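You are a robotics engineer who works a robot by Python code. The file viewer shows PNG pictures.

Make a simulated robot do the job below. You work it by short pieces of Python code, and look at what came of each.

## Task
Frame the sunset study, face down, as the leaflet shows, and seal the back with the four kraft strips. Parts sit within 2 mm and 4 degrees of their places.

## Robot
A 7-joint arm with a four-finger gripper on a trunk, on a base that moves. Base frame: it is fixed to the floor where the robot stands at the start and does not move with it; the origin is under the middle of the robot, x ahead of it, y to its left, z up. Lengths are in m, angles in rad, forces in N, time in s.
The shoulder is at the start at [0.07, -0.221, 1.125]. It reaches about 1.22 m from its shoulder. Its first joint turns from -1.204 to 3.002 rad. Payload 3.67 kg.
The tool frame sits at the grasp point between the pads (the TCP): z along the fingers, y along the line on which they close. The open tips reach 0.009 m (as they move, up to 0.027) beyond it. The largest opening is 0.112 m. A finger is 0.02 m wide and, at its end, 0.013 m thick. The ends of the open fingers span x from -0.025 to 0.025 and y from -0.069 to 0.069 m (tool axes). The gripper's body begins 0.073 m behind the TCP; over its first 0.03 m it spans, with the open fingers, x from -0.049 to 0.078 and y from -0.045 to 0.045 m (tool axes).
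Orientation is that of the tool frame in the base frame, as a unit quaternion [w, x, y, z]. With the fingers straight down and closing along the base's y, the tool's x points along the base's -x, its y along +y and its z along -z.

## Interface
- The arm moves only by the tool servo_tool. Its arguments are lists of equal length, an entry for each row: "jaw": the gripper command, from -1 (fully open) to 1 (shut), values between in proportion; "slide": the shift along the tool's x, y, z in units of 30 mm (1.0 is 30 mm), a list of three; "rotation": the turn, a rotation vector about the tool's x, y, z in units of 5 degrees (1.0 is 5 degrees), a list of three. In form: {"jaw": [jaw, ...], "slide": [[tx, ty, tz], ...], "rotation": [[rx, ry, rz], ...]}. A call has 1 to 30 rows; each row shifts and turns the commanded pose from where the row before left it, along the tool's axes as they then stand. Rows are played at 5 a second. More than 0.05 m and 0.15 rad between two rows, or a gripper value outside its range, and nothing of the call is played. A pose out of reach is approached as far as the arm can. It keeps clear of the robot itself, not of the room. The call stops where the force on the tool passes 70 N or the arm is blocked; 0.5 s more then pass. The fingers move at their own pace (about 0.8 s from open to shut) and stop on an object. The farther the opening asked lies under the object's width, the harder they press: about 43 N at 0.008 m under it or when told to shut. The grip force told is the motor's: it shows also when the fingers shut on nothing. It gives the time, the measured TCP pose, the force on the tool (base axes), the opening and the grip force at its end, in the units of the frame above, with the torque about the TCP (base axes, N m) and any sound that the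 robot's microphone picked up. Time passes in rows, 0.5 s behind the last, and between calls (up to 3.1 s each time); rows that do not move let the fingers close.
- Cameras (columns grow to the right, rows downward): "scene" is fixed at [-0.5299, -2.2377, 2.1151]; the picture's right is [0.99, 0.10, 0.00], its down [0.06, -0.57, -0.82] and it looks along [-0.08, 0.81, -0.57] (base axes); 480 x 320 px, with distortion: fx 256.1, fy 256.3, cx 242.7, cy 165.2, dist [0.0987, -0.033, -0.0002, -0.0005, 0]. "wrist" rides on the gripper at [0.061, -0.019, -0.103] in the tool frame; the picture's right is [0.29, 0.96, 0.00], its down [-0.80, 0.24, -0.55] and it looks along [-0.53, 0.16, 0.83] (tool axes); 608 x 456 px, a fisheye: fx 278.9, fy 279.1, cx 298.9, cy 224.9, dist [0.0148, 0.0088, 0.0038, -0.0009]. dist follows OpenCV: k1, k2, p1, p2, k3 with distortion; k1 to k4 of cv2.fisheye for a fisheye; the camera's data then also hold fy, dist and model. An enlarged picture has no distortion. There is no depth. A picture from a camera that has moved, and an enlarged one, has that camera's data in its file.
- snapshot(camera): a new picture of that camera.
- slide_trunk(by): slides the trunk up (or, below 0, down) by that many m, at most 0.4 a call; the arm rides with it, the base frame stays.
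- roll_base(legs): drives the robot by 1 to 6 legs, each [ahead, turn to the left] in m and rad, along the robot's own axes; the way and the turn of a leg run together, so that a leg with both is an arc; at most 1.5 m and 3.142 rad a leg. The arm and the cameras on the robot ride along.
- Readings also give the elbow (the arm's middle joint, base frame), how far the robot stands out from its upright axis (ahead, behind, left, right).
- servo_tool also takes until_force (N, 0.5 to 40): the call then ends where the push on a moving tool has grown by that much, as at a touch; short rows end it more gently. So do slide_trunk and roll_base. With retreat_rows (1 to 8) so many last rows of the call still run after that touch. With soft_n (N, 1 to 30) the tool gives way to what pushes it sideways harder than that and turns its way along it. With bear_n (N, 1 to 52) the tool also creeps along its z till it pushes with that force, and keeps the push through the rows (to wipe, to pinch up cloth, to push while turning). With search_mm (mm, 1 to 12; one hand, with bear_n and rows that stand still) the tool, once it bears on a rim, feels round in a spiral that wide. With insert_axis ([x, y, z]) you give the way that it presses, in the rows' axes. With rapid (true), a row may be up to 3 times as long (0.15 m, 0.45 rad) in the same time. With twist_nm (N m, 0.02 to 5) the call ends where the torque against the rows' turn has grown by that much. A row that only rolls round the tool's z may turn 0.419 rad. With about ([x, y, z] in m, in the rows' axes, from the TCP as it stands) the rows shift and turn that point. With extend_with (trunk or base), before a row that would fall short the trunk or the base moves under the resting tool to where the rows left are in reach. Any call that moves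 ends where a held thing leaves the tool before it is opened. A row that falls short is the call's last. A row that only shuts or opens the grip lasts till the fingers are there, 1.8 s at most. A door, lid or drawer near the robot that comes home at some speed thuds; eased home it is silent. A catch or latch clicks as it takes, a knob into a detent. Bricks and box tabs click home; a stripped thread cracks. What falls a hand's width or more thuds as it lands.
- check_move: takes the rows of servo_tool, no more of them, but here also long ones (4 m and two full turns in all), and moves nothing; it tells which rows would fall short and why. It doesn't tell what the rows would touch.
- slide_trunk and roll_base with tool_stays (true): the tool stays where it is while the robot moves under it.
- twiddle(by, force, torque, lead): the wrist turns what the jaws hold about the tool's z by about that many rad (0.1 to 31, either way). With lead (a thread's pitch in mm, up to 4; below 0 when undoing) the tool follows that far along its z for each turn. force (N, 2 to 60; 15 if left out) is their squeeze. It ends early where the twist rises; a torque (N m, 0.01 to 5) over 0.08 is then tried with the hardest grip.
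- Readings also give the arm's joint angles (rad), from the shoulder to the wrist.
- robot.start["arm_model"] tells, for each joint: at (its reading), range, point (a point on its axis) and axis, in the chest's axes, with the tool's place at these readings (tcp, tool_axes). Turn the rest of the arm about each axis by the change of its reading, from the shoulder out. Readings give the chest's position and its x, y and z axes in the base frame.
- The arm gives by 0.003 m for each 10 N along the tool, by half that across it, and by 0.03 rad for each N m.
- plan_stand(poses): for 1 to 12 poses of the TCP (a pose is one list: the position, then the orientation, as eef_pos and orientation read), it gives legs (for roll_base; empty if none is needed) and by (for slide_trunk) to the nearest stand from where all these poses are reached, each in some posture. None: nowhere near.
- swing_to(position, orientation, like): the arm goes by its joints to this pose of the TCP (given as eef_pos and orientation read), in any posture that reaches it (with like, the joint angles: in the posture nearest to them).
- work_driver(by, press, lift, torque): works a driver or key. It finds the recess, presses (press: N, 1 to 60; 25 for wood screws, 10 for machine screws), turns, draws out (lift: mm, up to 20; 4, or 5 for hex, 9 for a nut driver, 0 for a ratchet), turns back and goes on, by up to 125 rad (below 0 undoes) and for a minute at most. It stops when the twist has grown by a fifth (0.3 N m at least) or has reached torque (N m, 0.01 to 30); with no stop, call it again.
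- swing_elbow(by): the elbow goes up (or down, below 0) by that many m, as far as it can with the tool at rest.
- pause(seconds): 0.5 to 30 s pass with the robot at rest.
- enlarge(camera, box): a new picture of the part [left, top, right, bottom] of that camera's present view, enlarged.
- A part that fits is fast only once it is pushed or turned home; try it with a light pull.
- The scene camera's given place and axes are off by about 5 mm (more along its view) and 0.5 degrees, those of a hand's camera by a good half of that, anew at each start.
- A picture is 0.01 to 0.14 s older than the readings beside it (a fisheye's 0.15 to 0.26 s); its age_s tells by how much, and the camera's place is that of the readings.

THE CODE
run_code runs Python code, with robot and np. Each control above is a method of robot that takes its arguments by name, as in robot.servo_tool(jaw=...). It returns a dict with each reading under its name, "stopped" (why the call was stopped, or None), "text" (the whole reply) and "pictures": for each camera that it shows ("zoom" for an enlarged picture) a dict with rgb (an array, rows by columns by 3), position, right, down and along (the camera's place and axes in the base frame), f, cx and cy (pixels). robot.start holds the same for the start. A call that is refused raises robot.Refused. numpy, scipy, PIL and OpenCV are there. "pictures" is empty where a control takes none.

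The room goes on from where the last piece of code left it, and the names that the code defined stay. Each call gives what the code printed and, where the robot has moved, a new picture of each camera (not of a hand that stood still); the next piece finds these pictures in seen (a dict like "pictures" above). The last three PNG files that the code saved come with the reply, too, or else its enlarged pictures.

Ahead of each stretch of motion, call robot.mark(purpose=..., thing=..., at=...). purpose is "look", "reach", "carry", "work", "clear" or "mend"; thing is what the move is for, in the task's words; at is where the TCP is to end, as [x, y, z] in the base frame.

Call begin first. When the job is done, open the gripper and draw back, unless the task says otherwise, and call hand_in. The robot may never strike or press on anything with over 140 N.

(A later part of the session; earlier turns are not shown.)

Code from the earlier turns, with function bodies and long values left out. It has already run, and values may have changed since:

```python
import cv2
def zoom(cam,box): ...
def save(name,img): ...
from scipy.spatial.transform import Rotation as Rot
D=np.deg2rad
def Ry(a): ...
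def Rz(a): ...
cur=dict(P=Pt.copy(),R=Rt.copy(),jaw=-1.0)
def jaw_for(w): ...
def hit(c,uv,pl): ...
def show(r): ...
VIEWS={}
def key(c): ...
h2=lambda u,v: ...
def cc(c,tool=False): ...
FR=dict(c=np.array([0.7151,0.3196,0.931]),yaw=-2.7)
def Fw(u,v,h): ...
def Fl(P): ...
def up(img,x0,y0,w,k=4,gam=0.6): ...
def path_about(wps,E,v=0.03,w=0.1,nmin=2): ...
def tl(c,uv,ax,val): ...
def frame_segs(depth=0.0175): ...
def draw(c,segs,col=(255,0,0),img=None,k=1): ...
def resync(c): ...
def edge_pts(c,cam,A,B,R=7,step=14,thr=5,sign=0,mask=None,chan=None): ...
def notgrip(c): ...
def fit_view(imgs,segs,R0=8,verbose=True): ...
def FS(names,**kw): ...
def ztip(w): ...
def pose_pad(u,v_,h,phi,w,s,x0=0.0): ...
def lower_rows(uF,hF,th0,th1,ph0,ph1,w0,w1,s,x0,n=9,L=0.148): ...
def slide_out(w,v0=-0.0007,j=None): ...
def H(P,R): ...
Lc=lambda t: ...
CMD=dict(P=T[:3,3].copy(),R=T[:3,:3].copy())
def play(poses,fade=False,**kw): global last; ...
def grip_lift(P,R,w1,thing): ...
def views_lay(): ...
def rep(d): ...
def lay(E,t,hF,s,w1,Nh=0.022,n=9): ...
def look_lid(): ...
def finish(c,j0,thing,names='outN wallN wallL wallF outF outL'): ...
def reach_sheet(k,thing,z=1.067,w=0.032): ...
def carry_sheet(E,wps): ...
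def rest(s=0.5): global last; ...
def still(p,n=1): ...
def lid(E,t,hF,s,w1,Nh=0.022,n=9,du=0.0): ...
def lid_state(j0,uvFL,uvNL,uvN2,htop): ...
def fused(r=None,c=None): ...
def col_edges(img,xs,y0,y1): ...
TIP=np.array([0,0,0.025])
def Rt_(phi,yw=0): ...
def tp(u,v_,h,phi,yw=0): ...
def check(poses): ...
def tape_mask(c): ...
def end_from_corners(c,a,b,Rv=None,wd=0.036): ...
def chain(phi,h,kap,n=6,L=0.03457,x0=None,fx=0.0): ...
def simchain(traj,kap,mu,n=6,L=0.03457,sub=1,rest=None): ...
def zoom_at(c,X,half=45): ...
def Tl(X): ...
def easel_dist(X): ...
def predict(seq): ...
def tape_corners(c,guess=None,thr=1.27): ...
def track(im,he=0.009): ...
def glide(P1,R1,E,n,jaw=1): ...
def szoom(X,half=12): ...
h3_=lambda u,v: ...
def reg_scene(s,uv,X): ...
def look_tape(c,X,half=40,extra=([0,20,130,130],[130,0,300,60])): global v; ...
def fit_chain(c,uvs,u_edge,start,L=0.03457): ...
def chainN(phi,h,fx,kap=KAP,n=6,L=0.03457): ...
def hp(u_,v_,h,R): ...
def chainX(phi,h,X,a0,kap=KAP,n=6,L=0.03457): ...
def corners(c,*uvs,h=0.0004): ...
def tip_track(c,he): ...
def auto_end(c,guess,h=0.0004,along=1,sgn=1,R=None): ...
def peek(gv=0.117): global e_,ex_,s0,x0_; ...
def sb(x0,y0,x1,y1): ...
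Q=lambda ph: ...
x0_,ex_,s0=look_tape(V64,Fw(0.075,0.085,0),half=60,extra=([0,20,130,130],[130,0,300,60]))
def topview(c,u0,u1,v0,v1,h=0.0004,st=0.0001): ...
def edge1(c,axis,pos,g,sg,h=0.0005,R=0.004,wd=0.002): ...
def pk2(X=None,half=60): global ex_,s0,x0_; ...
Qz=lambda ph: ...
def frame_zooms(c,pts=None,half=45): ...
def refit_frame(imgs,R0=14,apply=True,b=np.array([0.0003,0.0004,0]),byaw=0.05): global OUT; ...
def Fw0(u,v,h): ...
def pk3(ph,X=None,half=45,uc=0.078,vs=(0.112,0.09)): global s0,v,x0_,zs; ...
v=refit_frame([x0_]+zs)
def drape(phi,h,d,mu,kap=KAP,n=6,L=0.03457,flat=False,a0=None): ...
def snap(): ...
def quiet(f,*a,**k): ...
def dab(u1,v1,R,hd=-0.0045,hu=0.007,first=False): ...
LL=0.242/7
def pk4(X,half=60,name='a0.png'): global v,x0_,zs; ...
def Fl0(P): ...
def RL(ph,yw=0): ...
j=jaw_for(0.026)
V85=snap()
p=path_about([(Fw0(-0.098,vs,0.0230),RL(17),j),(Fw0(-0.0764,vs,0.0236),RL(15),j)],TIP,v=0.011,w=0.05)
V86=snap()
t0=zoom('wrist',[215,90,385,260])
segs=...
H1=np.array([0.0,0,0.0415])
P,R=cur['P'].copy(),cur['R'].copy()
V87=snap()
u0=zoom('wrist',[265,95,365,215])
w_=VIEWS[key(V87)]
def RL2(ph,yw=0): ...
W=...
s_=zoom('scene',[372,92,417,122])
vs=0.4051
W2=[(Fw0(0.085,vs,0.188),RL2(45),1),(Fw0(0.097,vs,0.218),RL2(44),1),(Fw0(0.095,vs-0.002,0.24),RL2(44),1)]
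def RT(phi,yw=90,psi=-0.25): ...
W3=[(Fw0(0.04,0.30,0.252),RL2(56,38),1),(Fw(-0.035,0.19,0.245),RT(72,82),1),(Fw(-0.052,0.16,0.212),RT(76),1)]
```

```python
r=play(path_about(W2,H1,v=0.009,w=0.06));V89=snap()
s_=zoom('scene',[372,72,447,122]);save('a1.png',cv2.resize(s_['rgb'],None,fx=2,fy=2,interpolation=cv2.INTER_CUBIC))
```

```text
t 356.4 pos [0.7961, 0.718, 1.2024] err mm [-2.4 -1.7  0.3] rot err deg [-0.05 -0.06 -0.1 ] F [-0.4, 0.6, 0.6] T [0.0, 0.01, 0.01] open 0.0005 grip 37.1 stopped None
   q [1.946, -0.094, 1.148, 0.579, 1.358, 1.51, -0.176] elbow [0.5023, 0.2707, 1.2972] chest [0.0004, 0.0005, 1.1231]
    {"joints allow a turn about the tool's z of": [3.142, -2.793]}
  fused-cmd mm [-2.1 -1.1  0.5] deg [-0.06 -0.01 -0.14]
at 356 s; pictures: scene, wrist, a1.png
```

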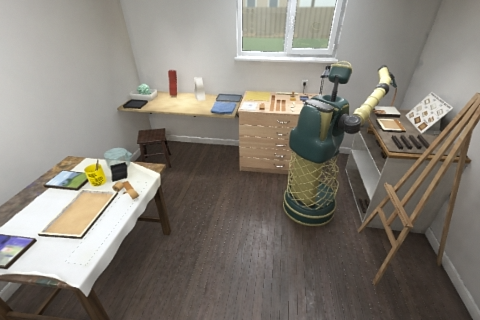

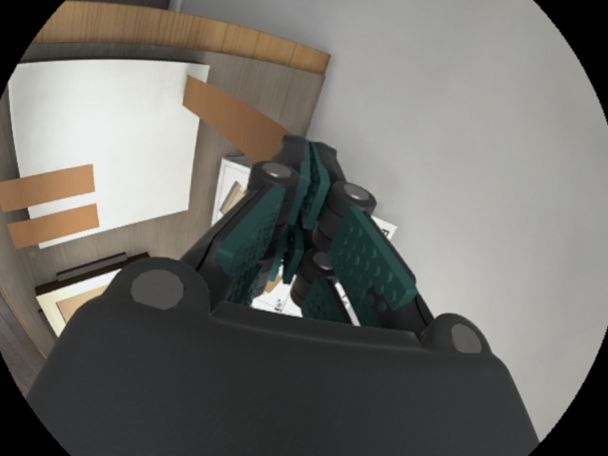

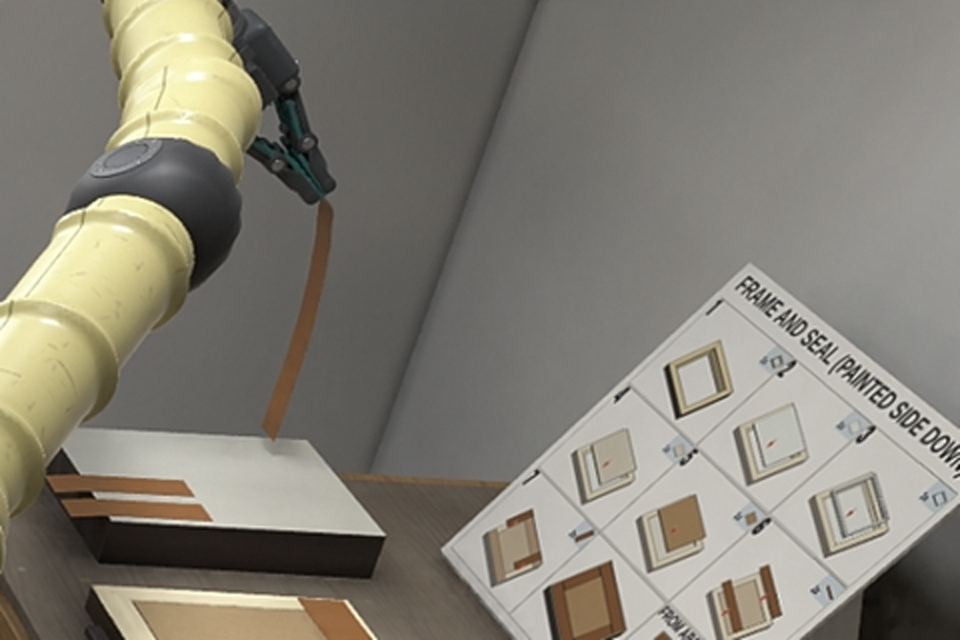

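```python
W3=[(Fw0(0.04,0.30,0.252),RL2(56,38),1),(Fw(-0.035,0.19,0.245),RT(73,82),1),(Fw(-0.052,0.163,0.212),RT(80),1)]
p1=path_about(W3,H1,v=0.02,w=0.1)
ks_=np.arange(1,13)/12;ss=np.sin(ks_*np.pi/2)
p2=[hp(-0.052,0.163-0.070*(k_-np.sin(2*np.pi*k_)/(2*np.pi)),0.212-0.0135*min(1,k_*3.5),RT(80)) for k_ in ks_]
r=play(p1,fade=True);r=play(still(p2,2))
V90=pk4(Fw(-0.06,0.115,0),45);print(Tl(H1),np.rad2deg(Rot.from_matrix(v['Re']@RT(80).T).as_rotvec()))
s0=szoom(Fw(-0.06,0.1,0.02),14);save('a1.png',cv2.resize(s0['rgb'],None,fx=2,fy=2,interpolation=cv2.INTER_CUBIC))
predict([hp(-0.078,0.07,0.19,RT(78)),hp(-0.078,-0.02,0.1,RT(70)),hp(-0.078,-0.072,0.034,RT(64))])
```

```text
t 360.6 pos [0.6687, 0.475, 1.1851] err mm [ 0.5 -3.3 -1.1] rot err deg [-0.12 -0.05 -0.17] F [0.1, 0.4, 1.1] T [-0.02, 0.01, -0.03] open 0.0005 grip 37.1 stopped None
   q [2.012, 0.592, 1.47, 1.518, 1.899, 1.566, -1.415] elbow [0.6784, -0.0359, 1.3111] chest [0.0005, 0.0004, 1.1231]
    {"joints allow a turn about the tool's z of": [4.887, -1.571]}
t 364.1 pos [0.6635, 0.4066, 1.1711] err mm [-1.2 -1.8 -1.6] rot err deg [-0.13 -0.08  0.18] F [0.6, -0.4, 0.1] T [0.0, -0.01, 0.0] open 0.0005 grip 37.1 stopped None
   q [2.03, 0.724, 1.461, 1.684, 1.899, 1.557, -1.393] elbow [0.6894, -0.1034, 1.3042] chest [0.0006, 0.0002, 1.1231]
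    {'mean force': [-0.12, 0.12, 0.03], "joints allow a turn about the tool's z of": [4.887, -1.571]}
  fused-cmd mm [-0.9 -1.1 -0.8] deg [-0.18 -0.03  0.16]
  d mm [ 0.8   0.06 -0.22] deg [ 0.01 -0.09  0.11] {'outN': (96, 0.02), 'outL': (23, -0.06), 'outF': (67, -0.01), 'outR': (64, 0.01)}
[-0.052   0.0918  0.1975] [-0.1672 -0.1245  0.2648]
   [ 1.88  1.24  1.4   2.25  1.62  1.16 -1.33] 0.0 [ 0.667 -0.342  1.182] easel 0.147
at 364 s; pictures: scene, wrist, a0.png, a1.png
```

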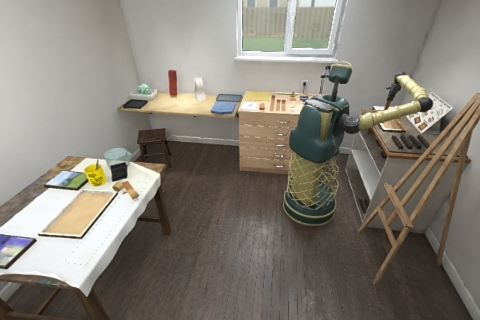

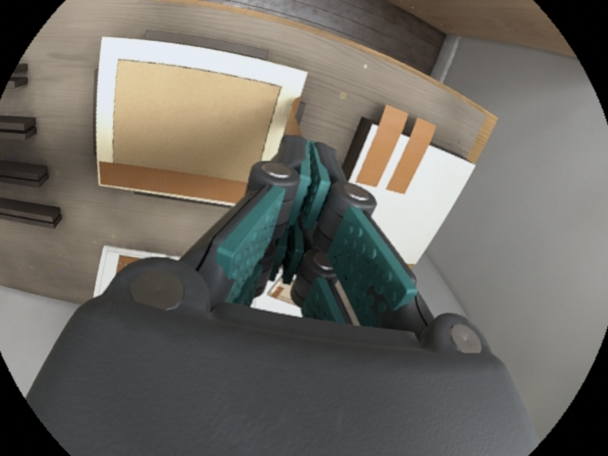

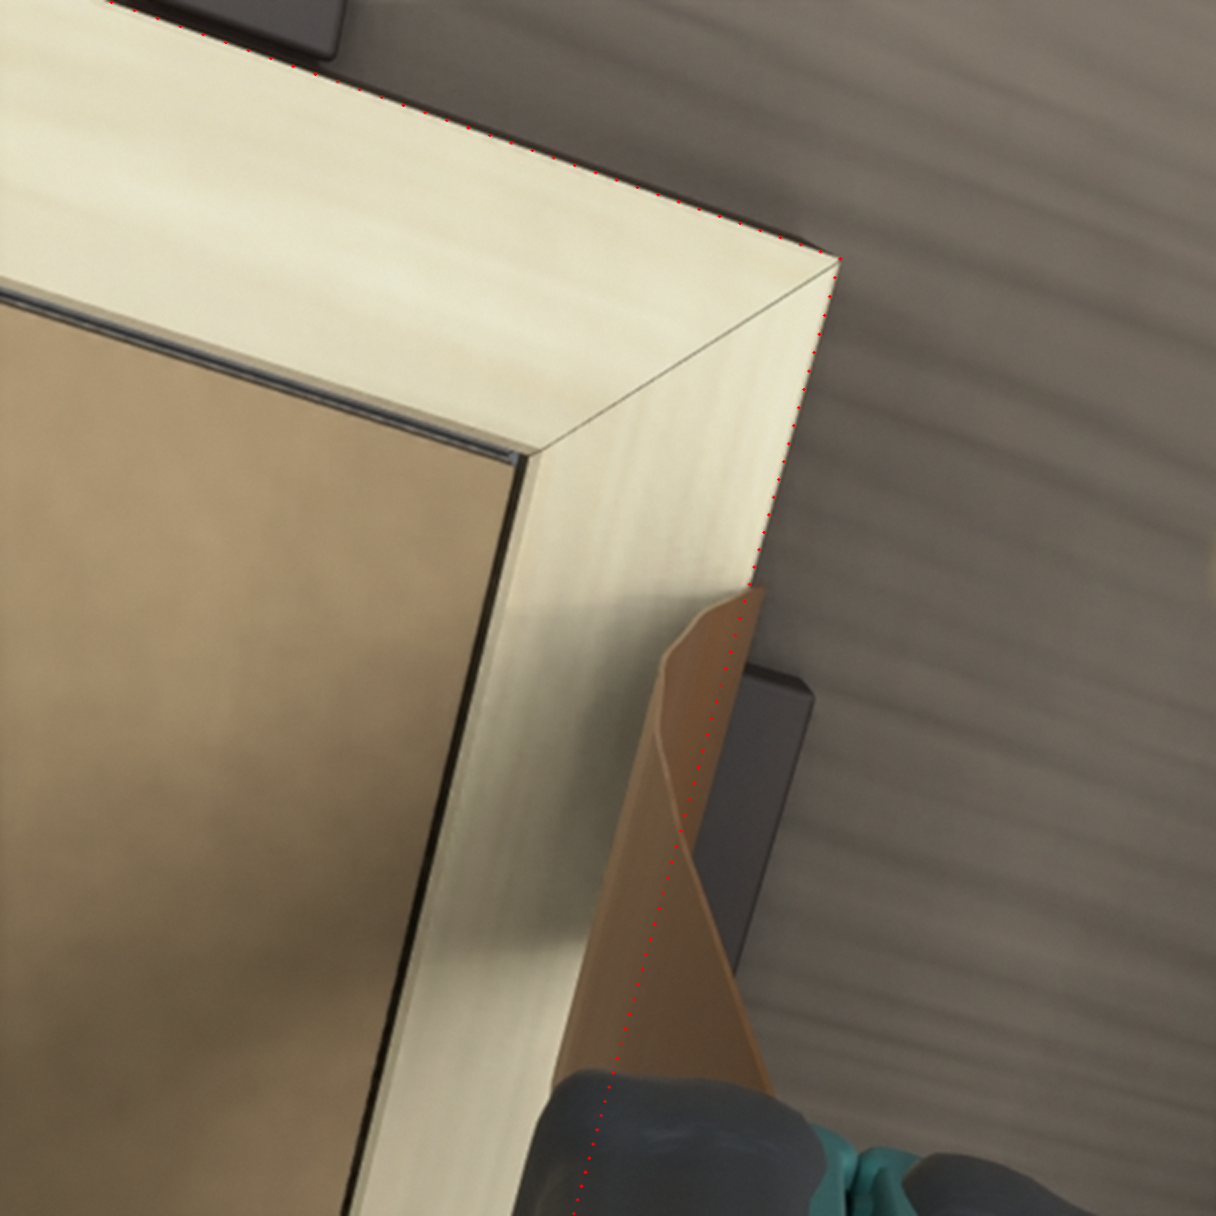

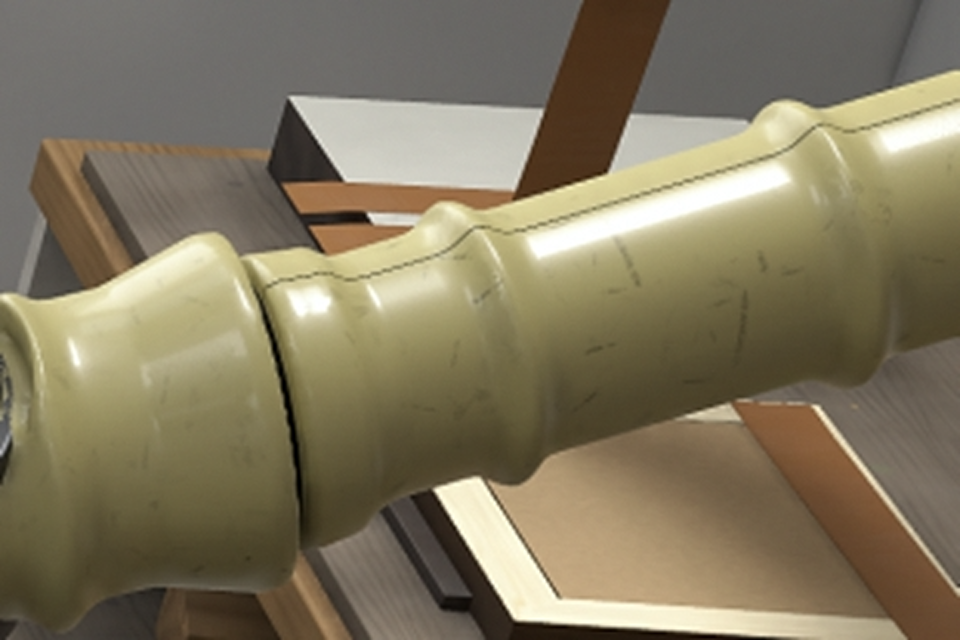

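```python
last=robot.swing_elbow(by=0.14);show(last)
V91=pk4(Fw(-0.06,0.115,0),45);print(Tl(H1),np.rad2deg(Rot.from_matrix(v['Re']@RT(80).T).as_rotvec()))
predict([hp(-0.078,0.07,0.19,RT(78)),hp(-0.078,-0.02,0.1,RT(70)),hp(-0.078,-0.072,0.034,RT(64))])
```

```text
t 365.9 pos [0.6651, 0.4062, 1.173] err mm [ 0.4 -2.2  0.3] rot err deg [-0.13 -0.08  0.18] F [-0.6, 0.3, -1.1] T [0.03, 0.03, 0.02] open 0.0005 grip 37.2 stopped None
   q [2.395, 0.609, 0.932, 1.682, 2.199, 1.264, -1.546] elbow [0.619, -0.108, 1.4353] chest [0.0009, 0.0001, 1.1227]
  fused-cmd mm [ 0.2 -0.7  0.4] deg [-0.11 -0.09  0.1 ]
  d mm [-1.56  1.07 -0.44] deg [ 0.   -0.11  0.18] {'outN': (105, 0.01), 'outL': (21, -0.03), 'outF': (67, -0.03), 'outR': (63, 0.04)}
[-0.0533  0.0932  0.1984] [-0.103  -0.1989  0.2885]
   [ 2.45  1.11  0.73  2.25  1.74  0.9  -1.36] 0.0 [ 0.641 -0.334  1.301] easel 0.176
at 366 s; pictures: scene, wrist, a0.png
```

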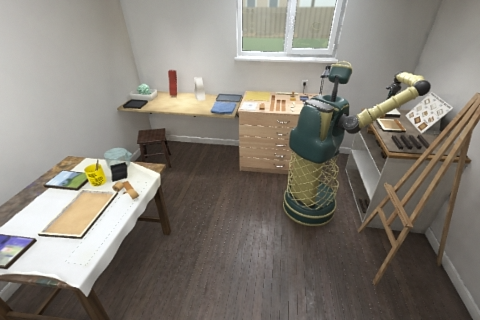

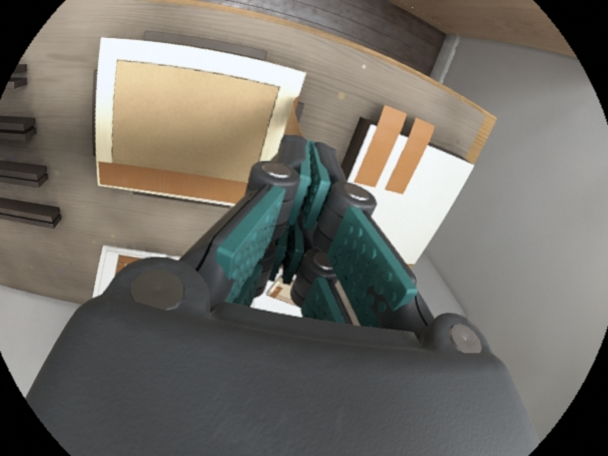

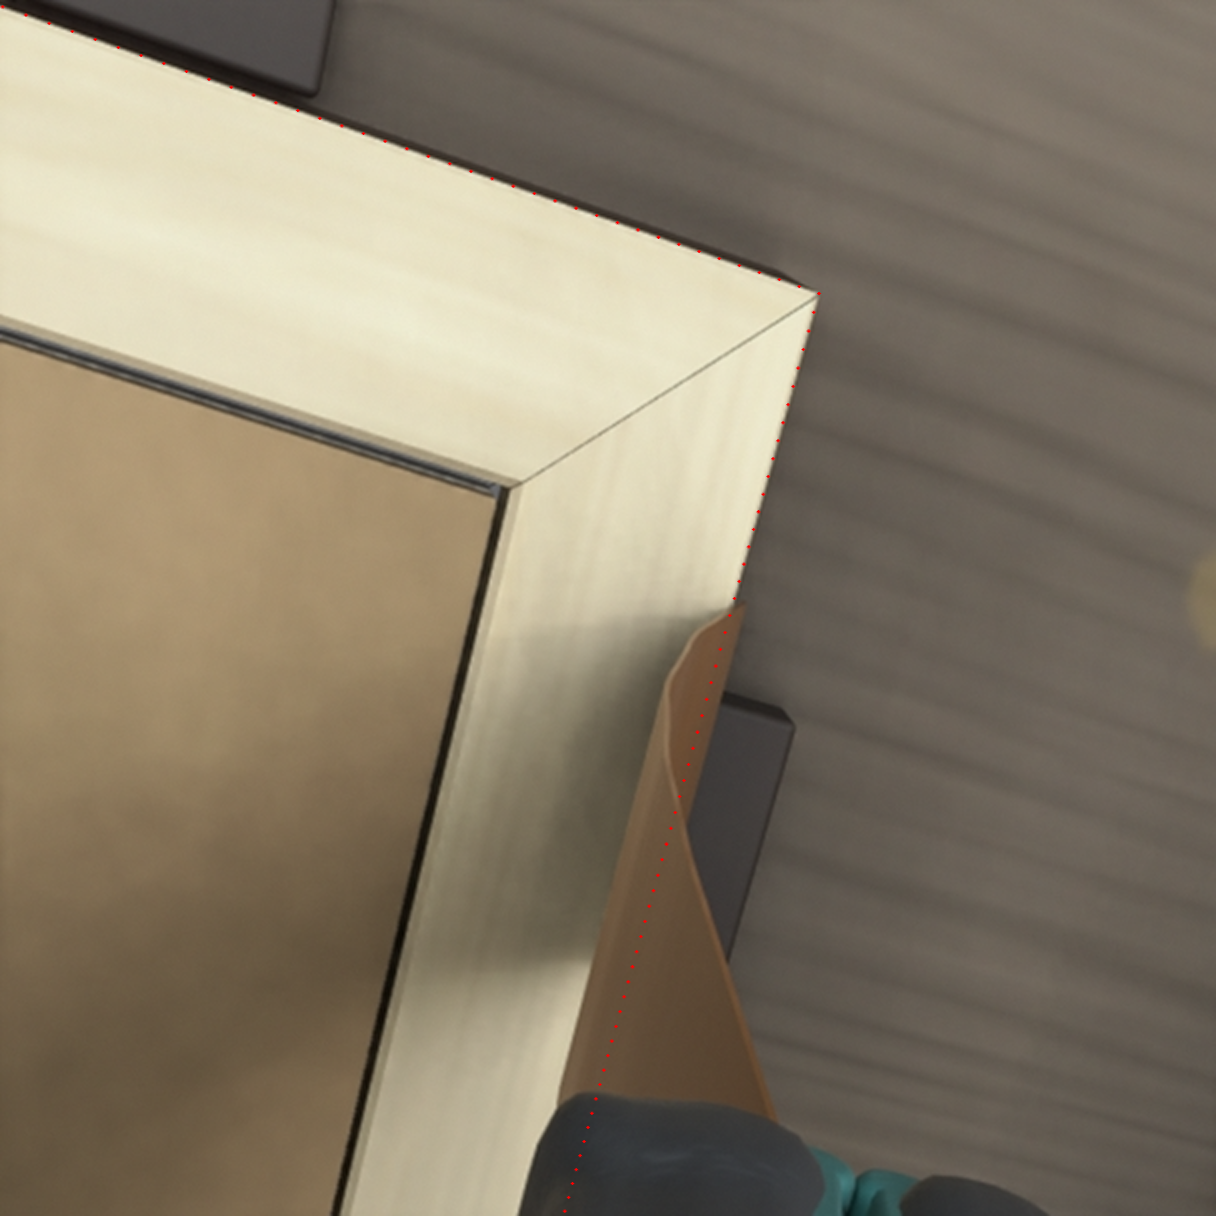

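```python
resync(V91);CMD.update(P=cur['P'].copy(),R=cur['R'].copy())
Rq=RT(80)
p=path_about([(Fw(-0.056,0.081,0.1992),Rq,1),(Fw(-0.059,0.073,0.1995),Rq,1),(Fw(-0.066,0.068,0.182),Rq,1)],H1,v=0.003,w=0.03)
play(still(p,3))
V92=pk3(80,uc=-0.066)
```

```text
t 370.3 pos [0.6506, 0.3827, 1.1556] err mm [ 1.2 -1.4 -0.6] rot err deg [-0.12 -0.04 -0.28] F [0.0, 0.3, 0.5] T [0.0, 0.01, 0.05] open 0.0005 grip 37.4 stopped None
   q [2.416, 0.653, 0.918, 1.772, 2.171, 1.239, -1.499] elbow [0.6222, -0.1308, 1.4291] chest [0.0005, 0.0002, 1.1227]
    {'mean force': [-0.09, -0.14, 0.15], "joints allow a turn about the tool's z of": [4.887, -1.571]}
  fused-cmd mm [ 0.6 -0.6 -0.7] deg [-0.19 -0.08 -0.3 ]
  d mm [-0.51  0.92  0.01] deg [ 0.   -0.06  0.06] {'outN': (100, 0.02), 'outL': (16, 0.02), 'outF': (60, -0.01), 'outR': (63, 0.03)}
  hinge [-0.0658  0.0682  0.1813] rot [-0.18 -0.13 -0.24]
  end: {'end': 132.33, 'skew': 12.53, 's1': -90.21, 's2': -38.13}
   0.112 -80.33 -50.76
   0.09 -84.9 -51.65
at 370 s; pictures: scene, wrist, a0.png, a1.png
```

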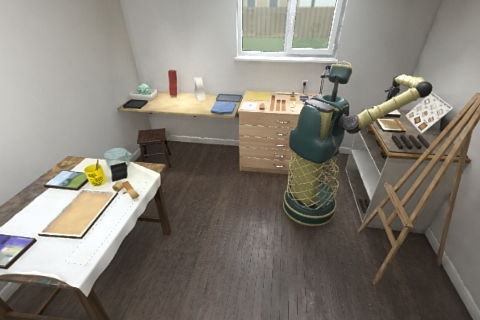

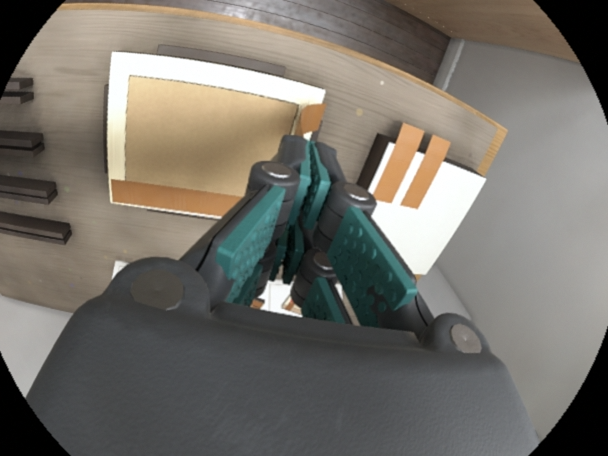

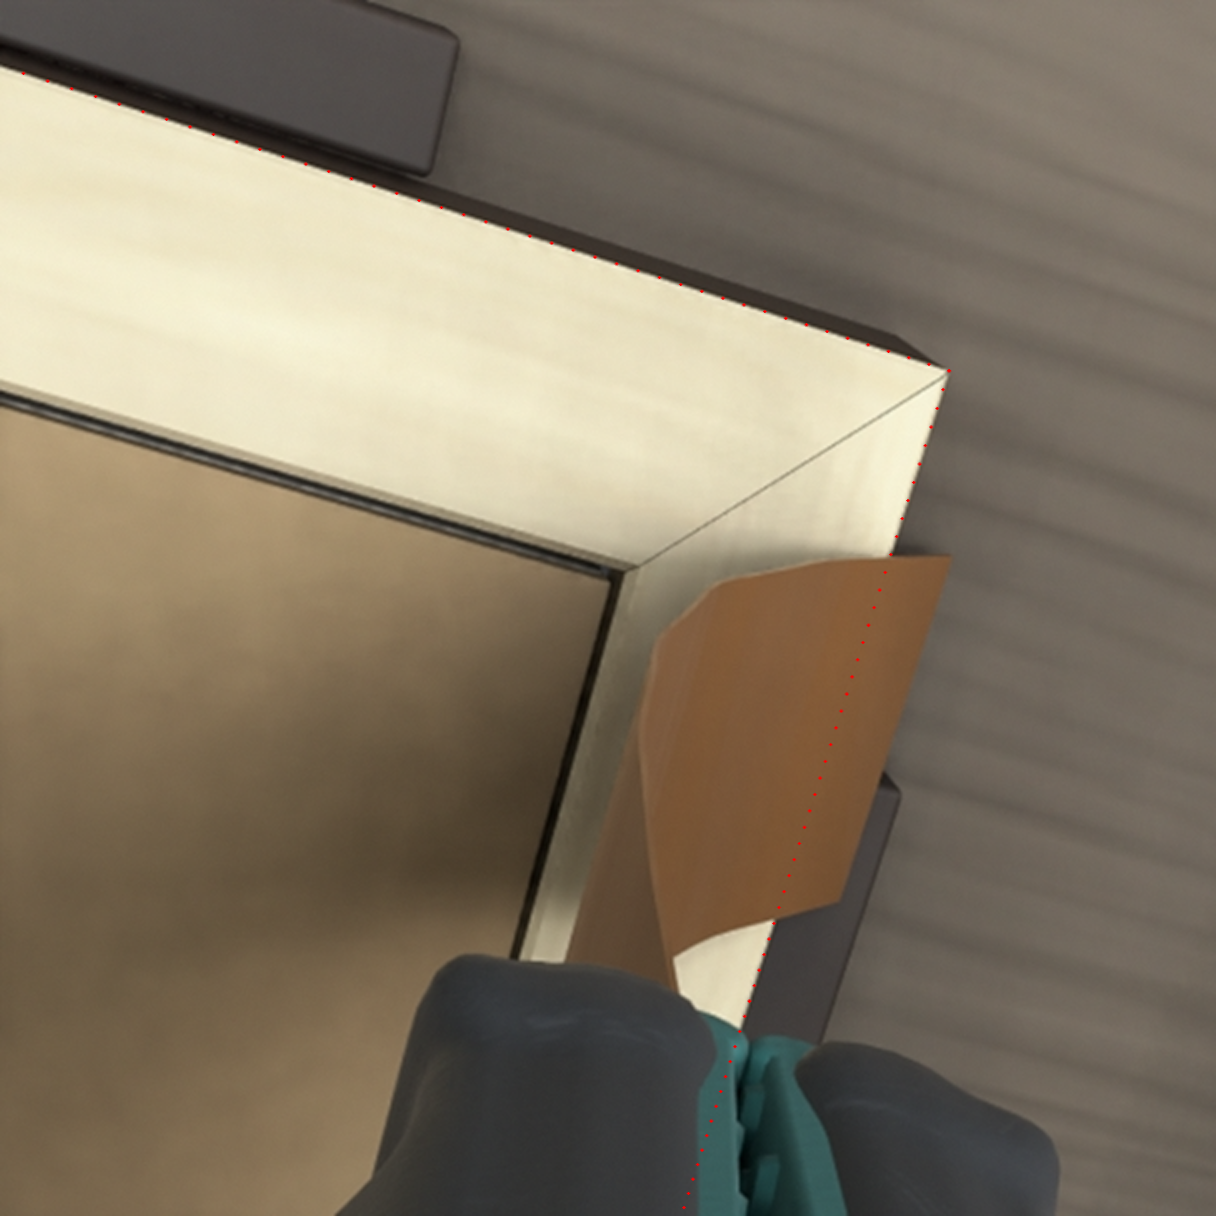

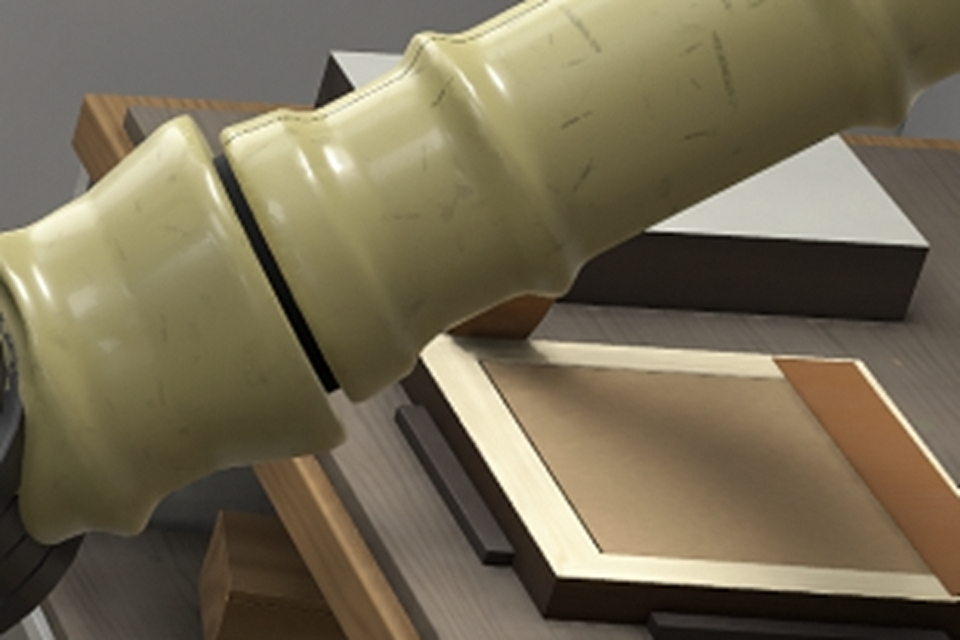

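```python
resync(V92)
p=path_about([(Fw(-0.065,0.0705,0.2),Rq,1)],H1,v=0.004,w=0.03)
play(still(p,3))
V93=pk3(80,uc=-0.065)
```

```text
t 372.4 pos [0.653, 0.3868, 1.1745] err mm [2.5 0.3 0.3] rot err deg [ 0.46  0.06 -0.27] F [0.0, 0.1, 0.1] T [0.0, -0.02, 0.0] open 0.0005 grip 37.2 stopped None
   q [2.423, 0.651, 0.934, 1.745, 2.189, 1.26, -1.513] elbow [0.6214, -0.1313, 1.4334] chest [0.0005, 0.0002, 1.1227]
    {'mean force': [0.36, -0.21, -0.21], "joints allow a turn about the tool's z of": [4.887, -1.571]}
  fused-cmd mm [2.2 0.3 0.5] deg [ 0.35  0.04 -0.25]
  d mm [-0.65 -0.17 -0.25] deg [ 0.   -0.06  0.04] {'outN': (96, -0.01), 'outL': (36, 0.0), 'outF': (60, 0.01), 'outR': (60, 0.0)}
  hinge [-0.0634  0.071   0.2003] rot [ 0.36 -0.02 -0.21]
  end: {'end': 119.71, 'skew': -0.1, 's1': -81.11, 's2': -44.76}
   0.112 -79.9 -50.34
   0.09 -82.4 -43.66
at 372 s; pictures: scene, wrist, a0.png, a1.png
```

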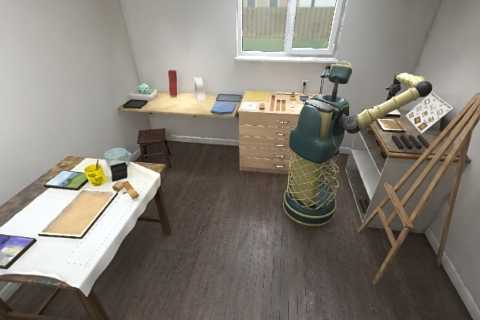

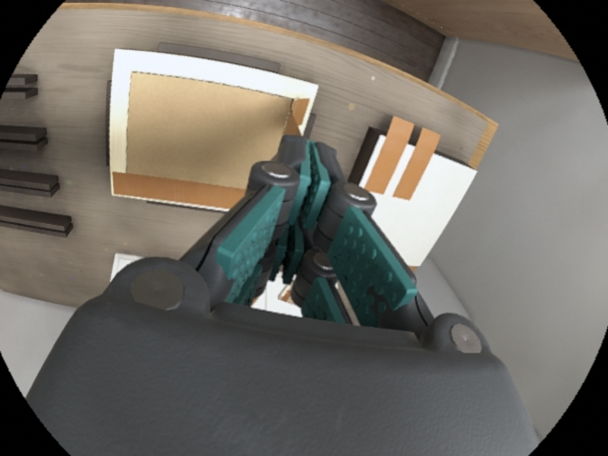

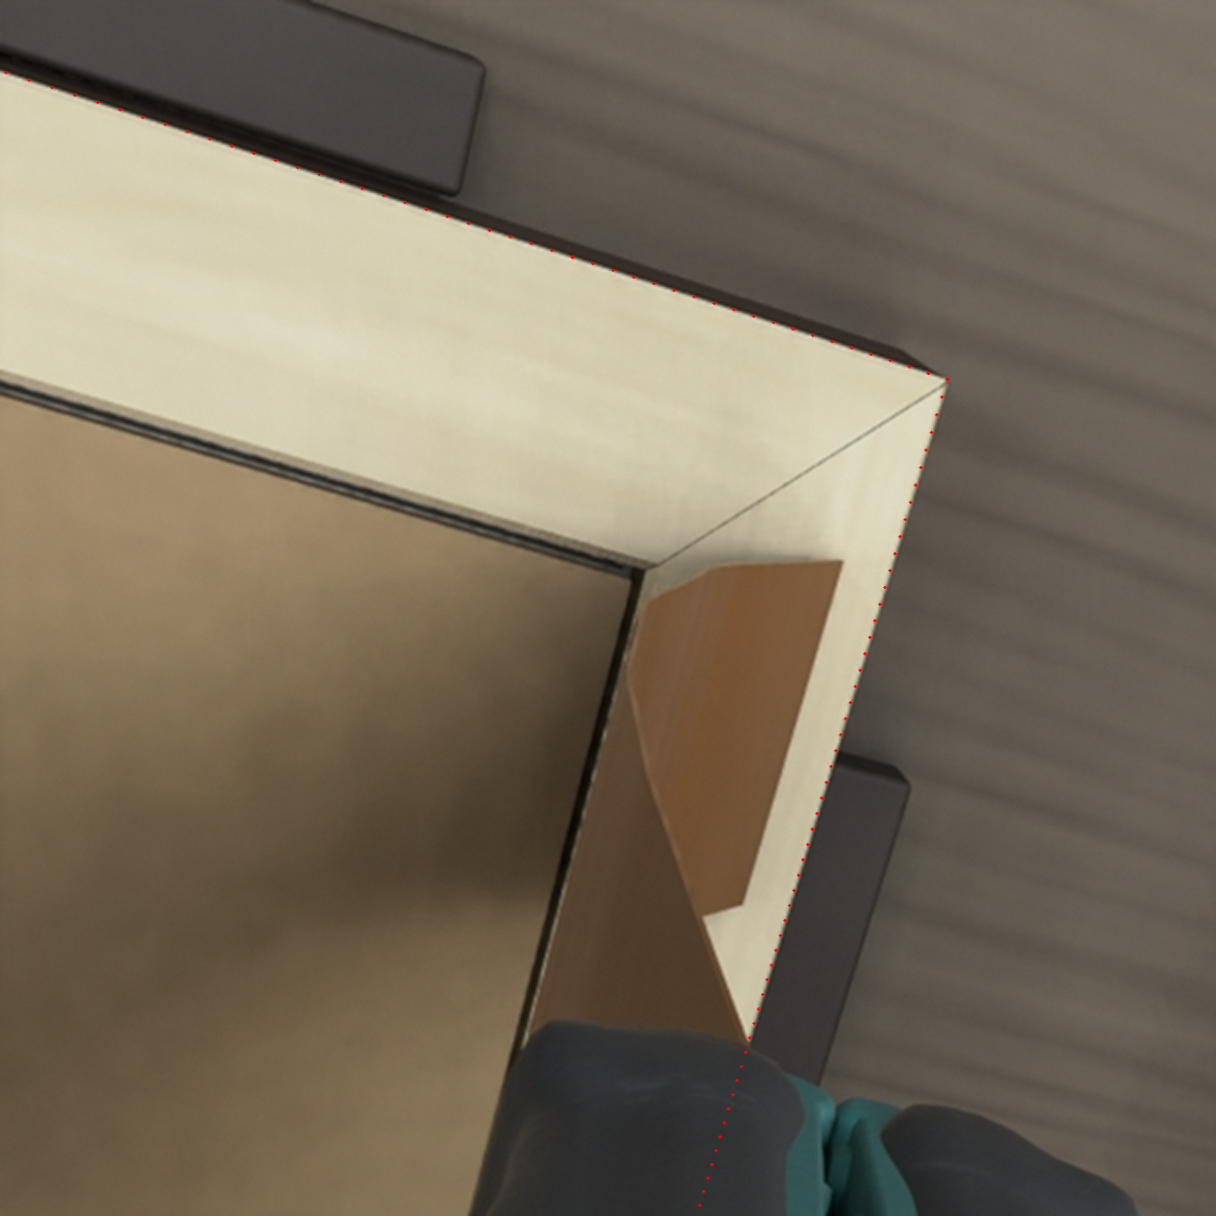

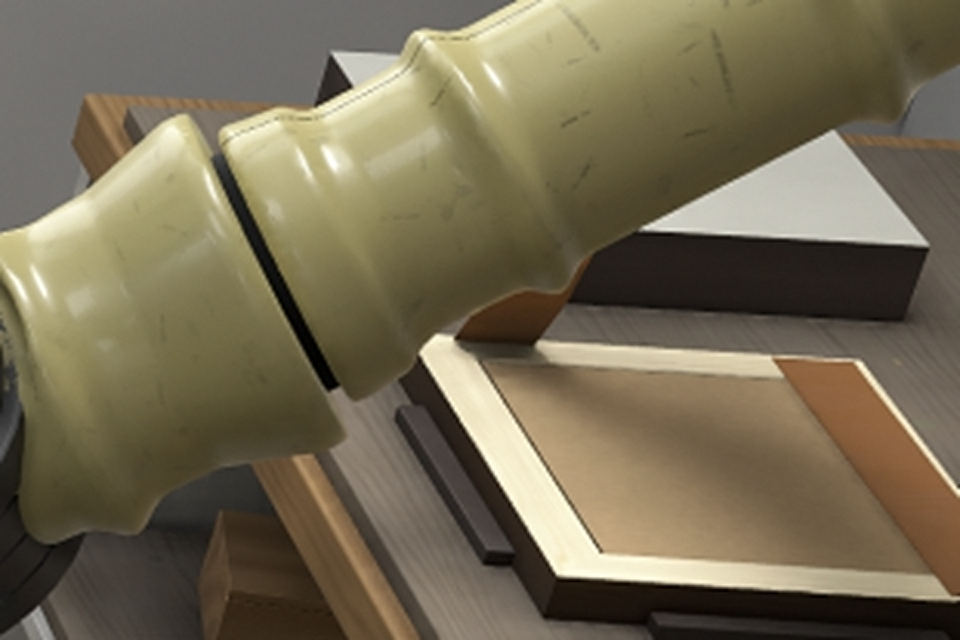

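```python
pts_=[(843,561),(780,564),(720,567),(690,578),(650,600),(628,660),(645,770),(703,916),(748,1040)]
print([Fl(hit(cc(x0_),h2(*a_),(Fw(-0.0811,0,0),Rz(FR['yaw'])[:,0])))[1:].round(4).tolist() for a_ in pts_])
for dh in (0,0.0025,0.0045):
    a,sol=chainX(80,0.2003-dh,0.0487-dh*0.17,np.deg2rad([85,85,82,76,66,55.]))
    print(dh,np.rad2deg(a).round(1),(sol[1]/sol[0]).round(2),np.c_[0.1197-np.cumsum(LL*np.cos(a[::-1])),np.cumsum(LL*np.sin(a[::-1]))].round(4).tolist())
```

```text
[[0.1198, 0.0], [0.1096, 0.0154], [0.1007, 0.0289], [0.0955, 0.0407], [0.0885, 0.059], [0.0816, 0.0895], [0.0766, 0.1273], [0.0743, 0.1622], [0.0725, 0.1853]]
0 [82.8 82.1 80.1 76.7 71.2 65. ] -1.28 [[0.1051, 0.0313], [0.094, 0.0641], [0.086, 0.0977], [0.0801, 0.1318], [0.0753, 0.166], [0.071, 0.2003]]
0.0025 [85.6 85.8 83.7 78.4 68.2 55.6] 0.27 [[0.1002, 0.0285], [0.0873, 0.0606], [0.0804, 0.0945], [0.0766, 0.1289], [0.0741, 0.1633], [0.0714, 0.1978]]
0.0045 [87.  87.7 85.7 79.6 66.6 50.1] 0.06 [[0.0975, 0.0265], [0.0838, 0.0583], [0.0776, 0.0923], [0.075, 0.1267], [0.0736, 0.1613], [0.0718, 0.1958]]
at 372 s; pictures: none, as the robot has not moved
```

```python
H1=np.array([0.0,0,0.0438]);resync(V93)
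p=path_about([(Fw(-0.0636,0.067,0.189),RT(80),1),(Fw(-0.066,0.064,0.186),RT(80),1),(Fw(-0.0755,0.057,0.178),RT(79),1)],H1,v=0.003,w=0.03)
play(still(p,3))
V94=pk3(79,uc=-0.0755)
```

```text
t 375.5 pos [0.6382, 0.3712, 1.1543] err mm [-1.1 -1.3  0. ] rot err deg [-0.08  0.16  0.31] F [0.1, 0.2, 0.7] T [0.01, 0.03, -0.02] open 0.0005 grip 37.2 stopped None
   q [2.429, 0.684, 0.923, 1.822, 2.159, 1.222, -1.484] elbow [0.6238, -0.1487, 1.4257] chest [0.0006, 0.0002, 1.1227]
    {'mean force': [-0.02, -0.03, -0.11], "joints allow a turn about the tool's z of": [4.887, -1.571]}
  fused-cmd mm [-0.7 -1.2 -0.1] deg [-0.14  0.08  0.21]
  d mm [-0.46  0.39 -0.55] deg [-0.   -0.04  0.09] {'outN': (99, 0.01), 'outL': (33, -0.03), 'outF': (55, -0.03), 'outR': (54, -0.0)}
  hinge [-0.0767  0.0561  0.1773] rot [-0.14  0.04  0.3 ]
  end: {'end': 115.55, 'skew': 0.35, 's1': -95.16, 's2': -59.02}
   0.112 -94.94 -58.75
   0.09 -93.67 -58.65
at 376 s; pictures: scene, wrist, a0.png, a1.png
```

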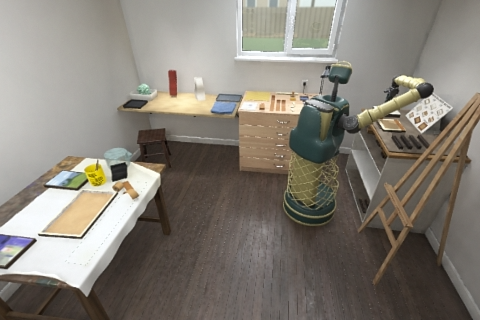

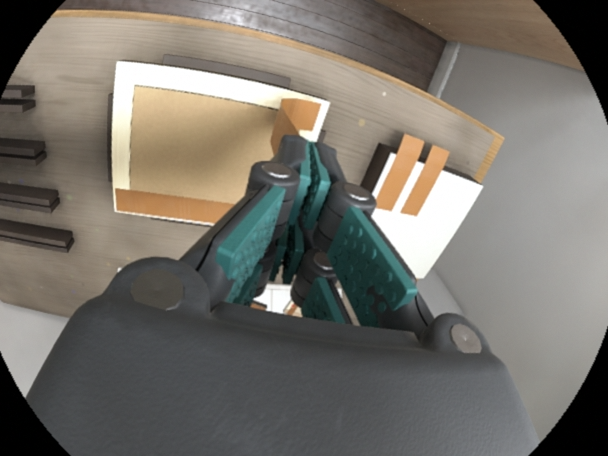

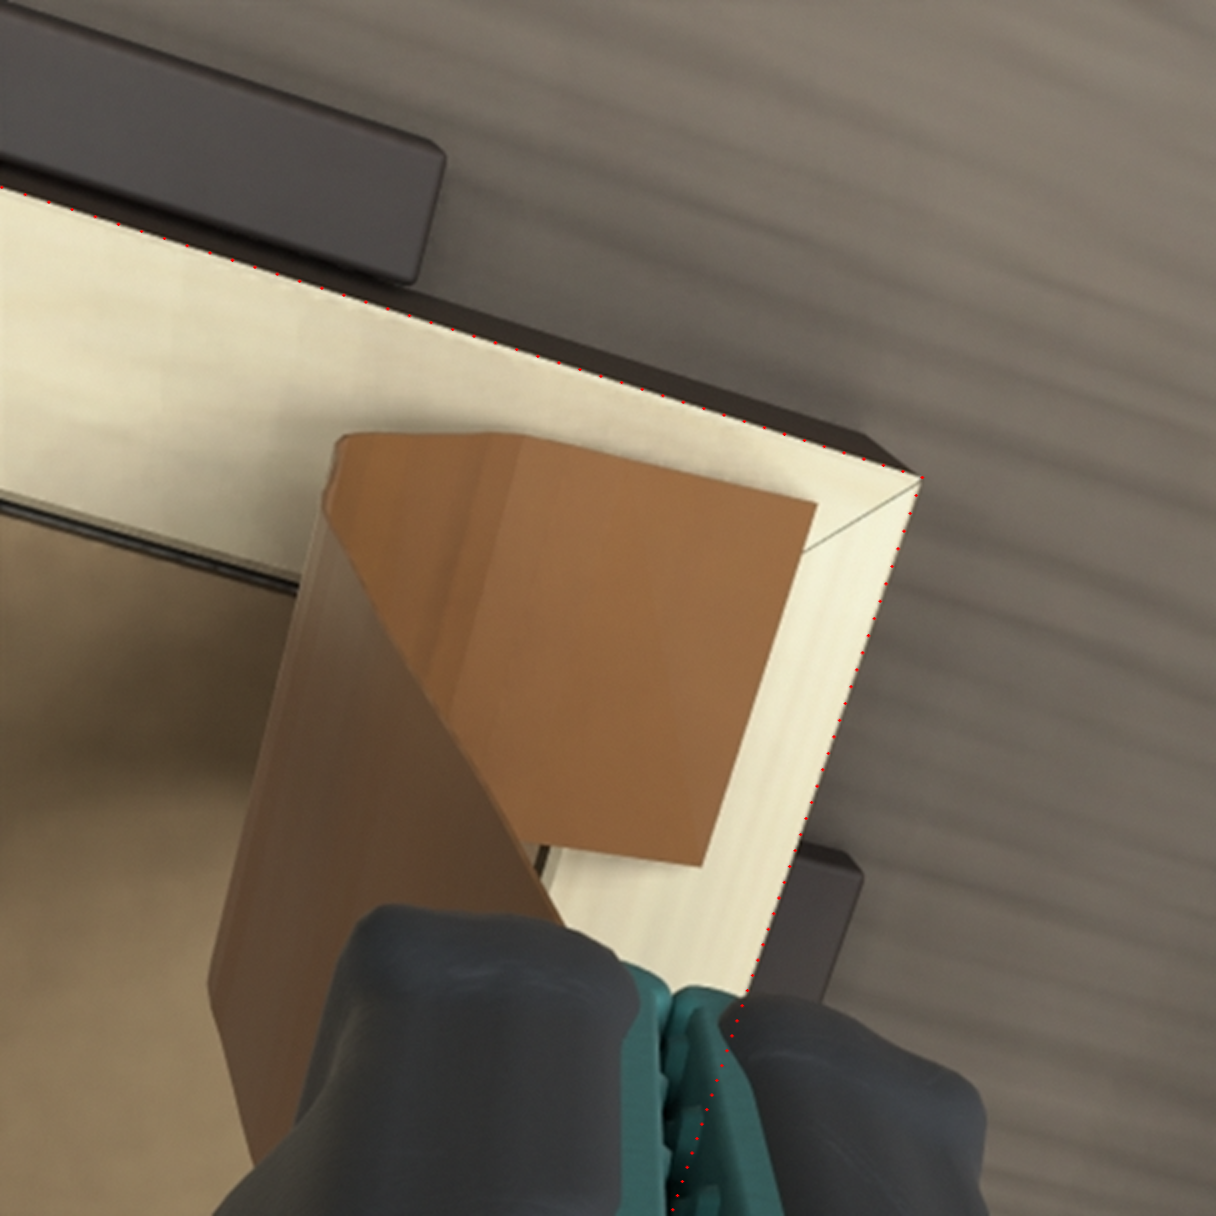

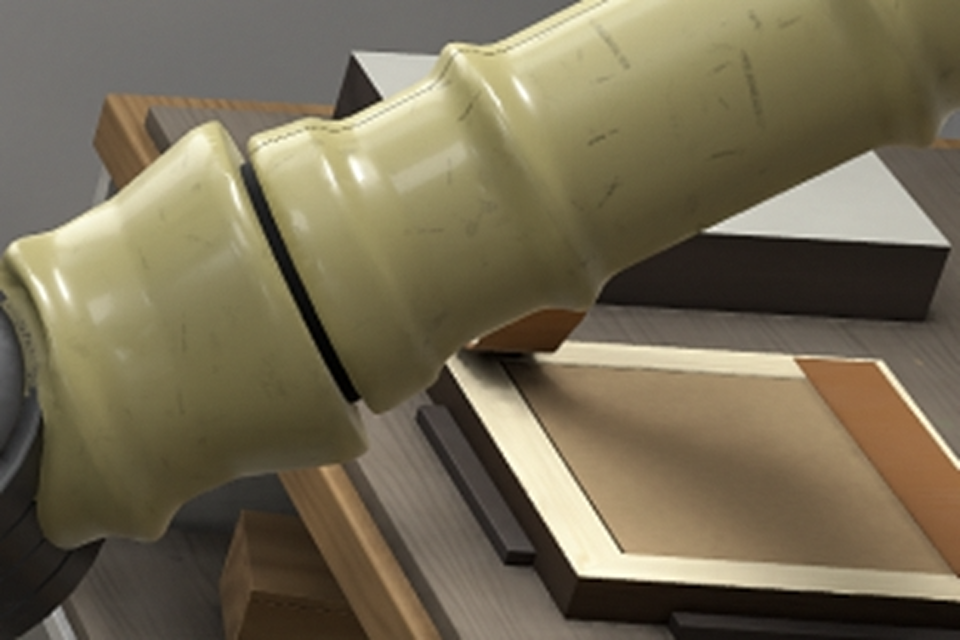

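```python
resync(V94);Rq=cur['R'].copy()
p=path_about([(Fw(-0.0768,0.0635,0.173),Rq,1),(Fw(-0.0790,0.0645,0.1705),Rq,1)],H1,v=0.003,w=0.03)
play(still(p,3))
V95=pk3(79,uc=-0.078)
```

```text
t 377.4 pos [0.6384, 0.3798, 1.1475] err mm [ 2.1 -0.4  0.7] rot err deg [0.06 0.12 0.01] F [-0.2, 0.3, -0.6] T [0.03, 0.01, 0.02] open 0.0005 grip 37.3 stopped None
   q [2.416, 0.67, 0.925, 1.813, 2.157, 1.211, -1.478] elbow [0.6219, -0.139, 1.4241] chest [0.0005, 0.0001, 1.1227]
    {'mean force': [0.29, -0.2, -0.07], "joints allow a turn about the tool's z of": [4.887, -1.571]}
  fused-cmd mm [1.7 0.6 1.2] deg [ 0.04  0.07 -0.08]
  d mm [-0.9  -0.17 -0.17] deg [-0.01 -0.08  0.1 ] {'outN': (102, -0.01), 'outL': (29, -0.02), 'outF': (57, -0.03), 'outR': (50, 0.02)}
  hinge [-0.0782  0.065   0.1716] rot [-0.12  0.03  0.31]
  end: {'end': 116.13, 'skew': 0.35, 's1': -96.61, 's2': -60.52}
   0.112 -96.46 -60.35
   0.09 -95.82 -62.58
at 377 s; pictures: scene, wrist, a0.png, a1.png
```

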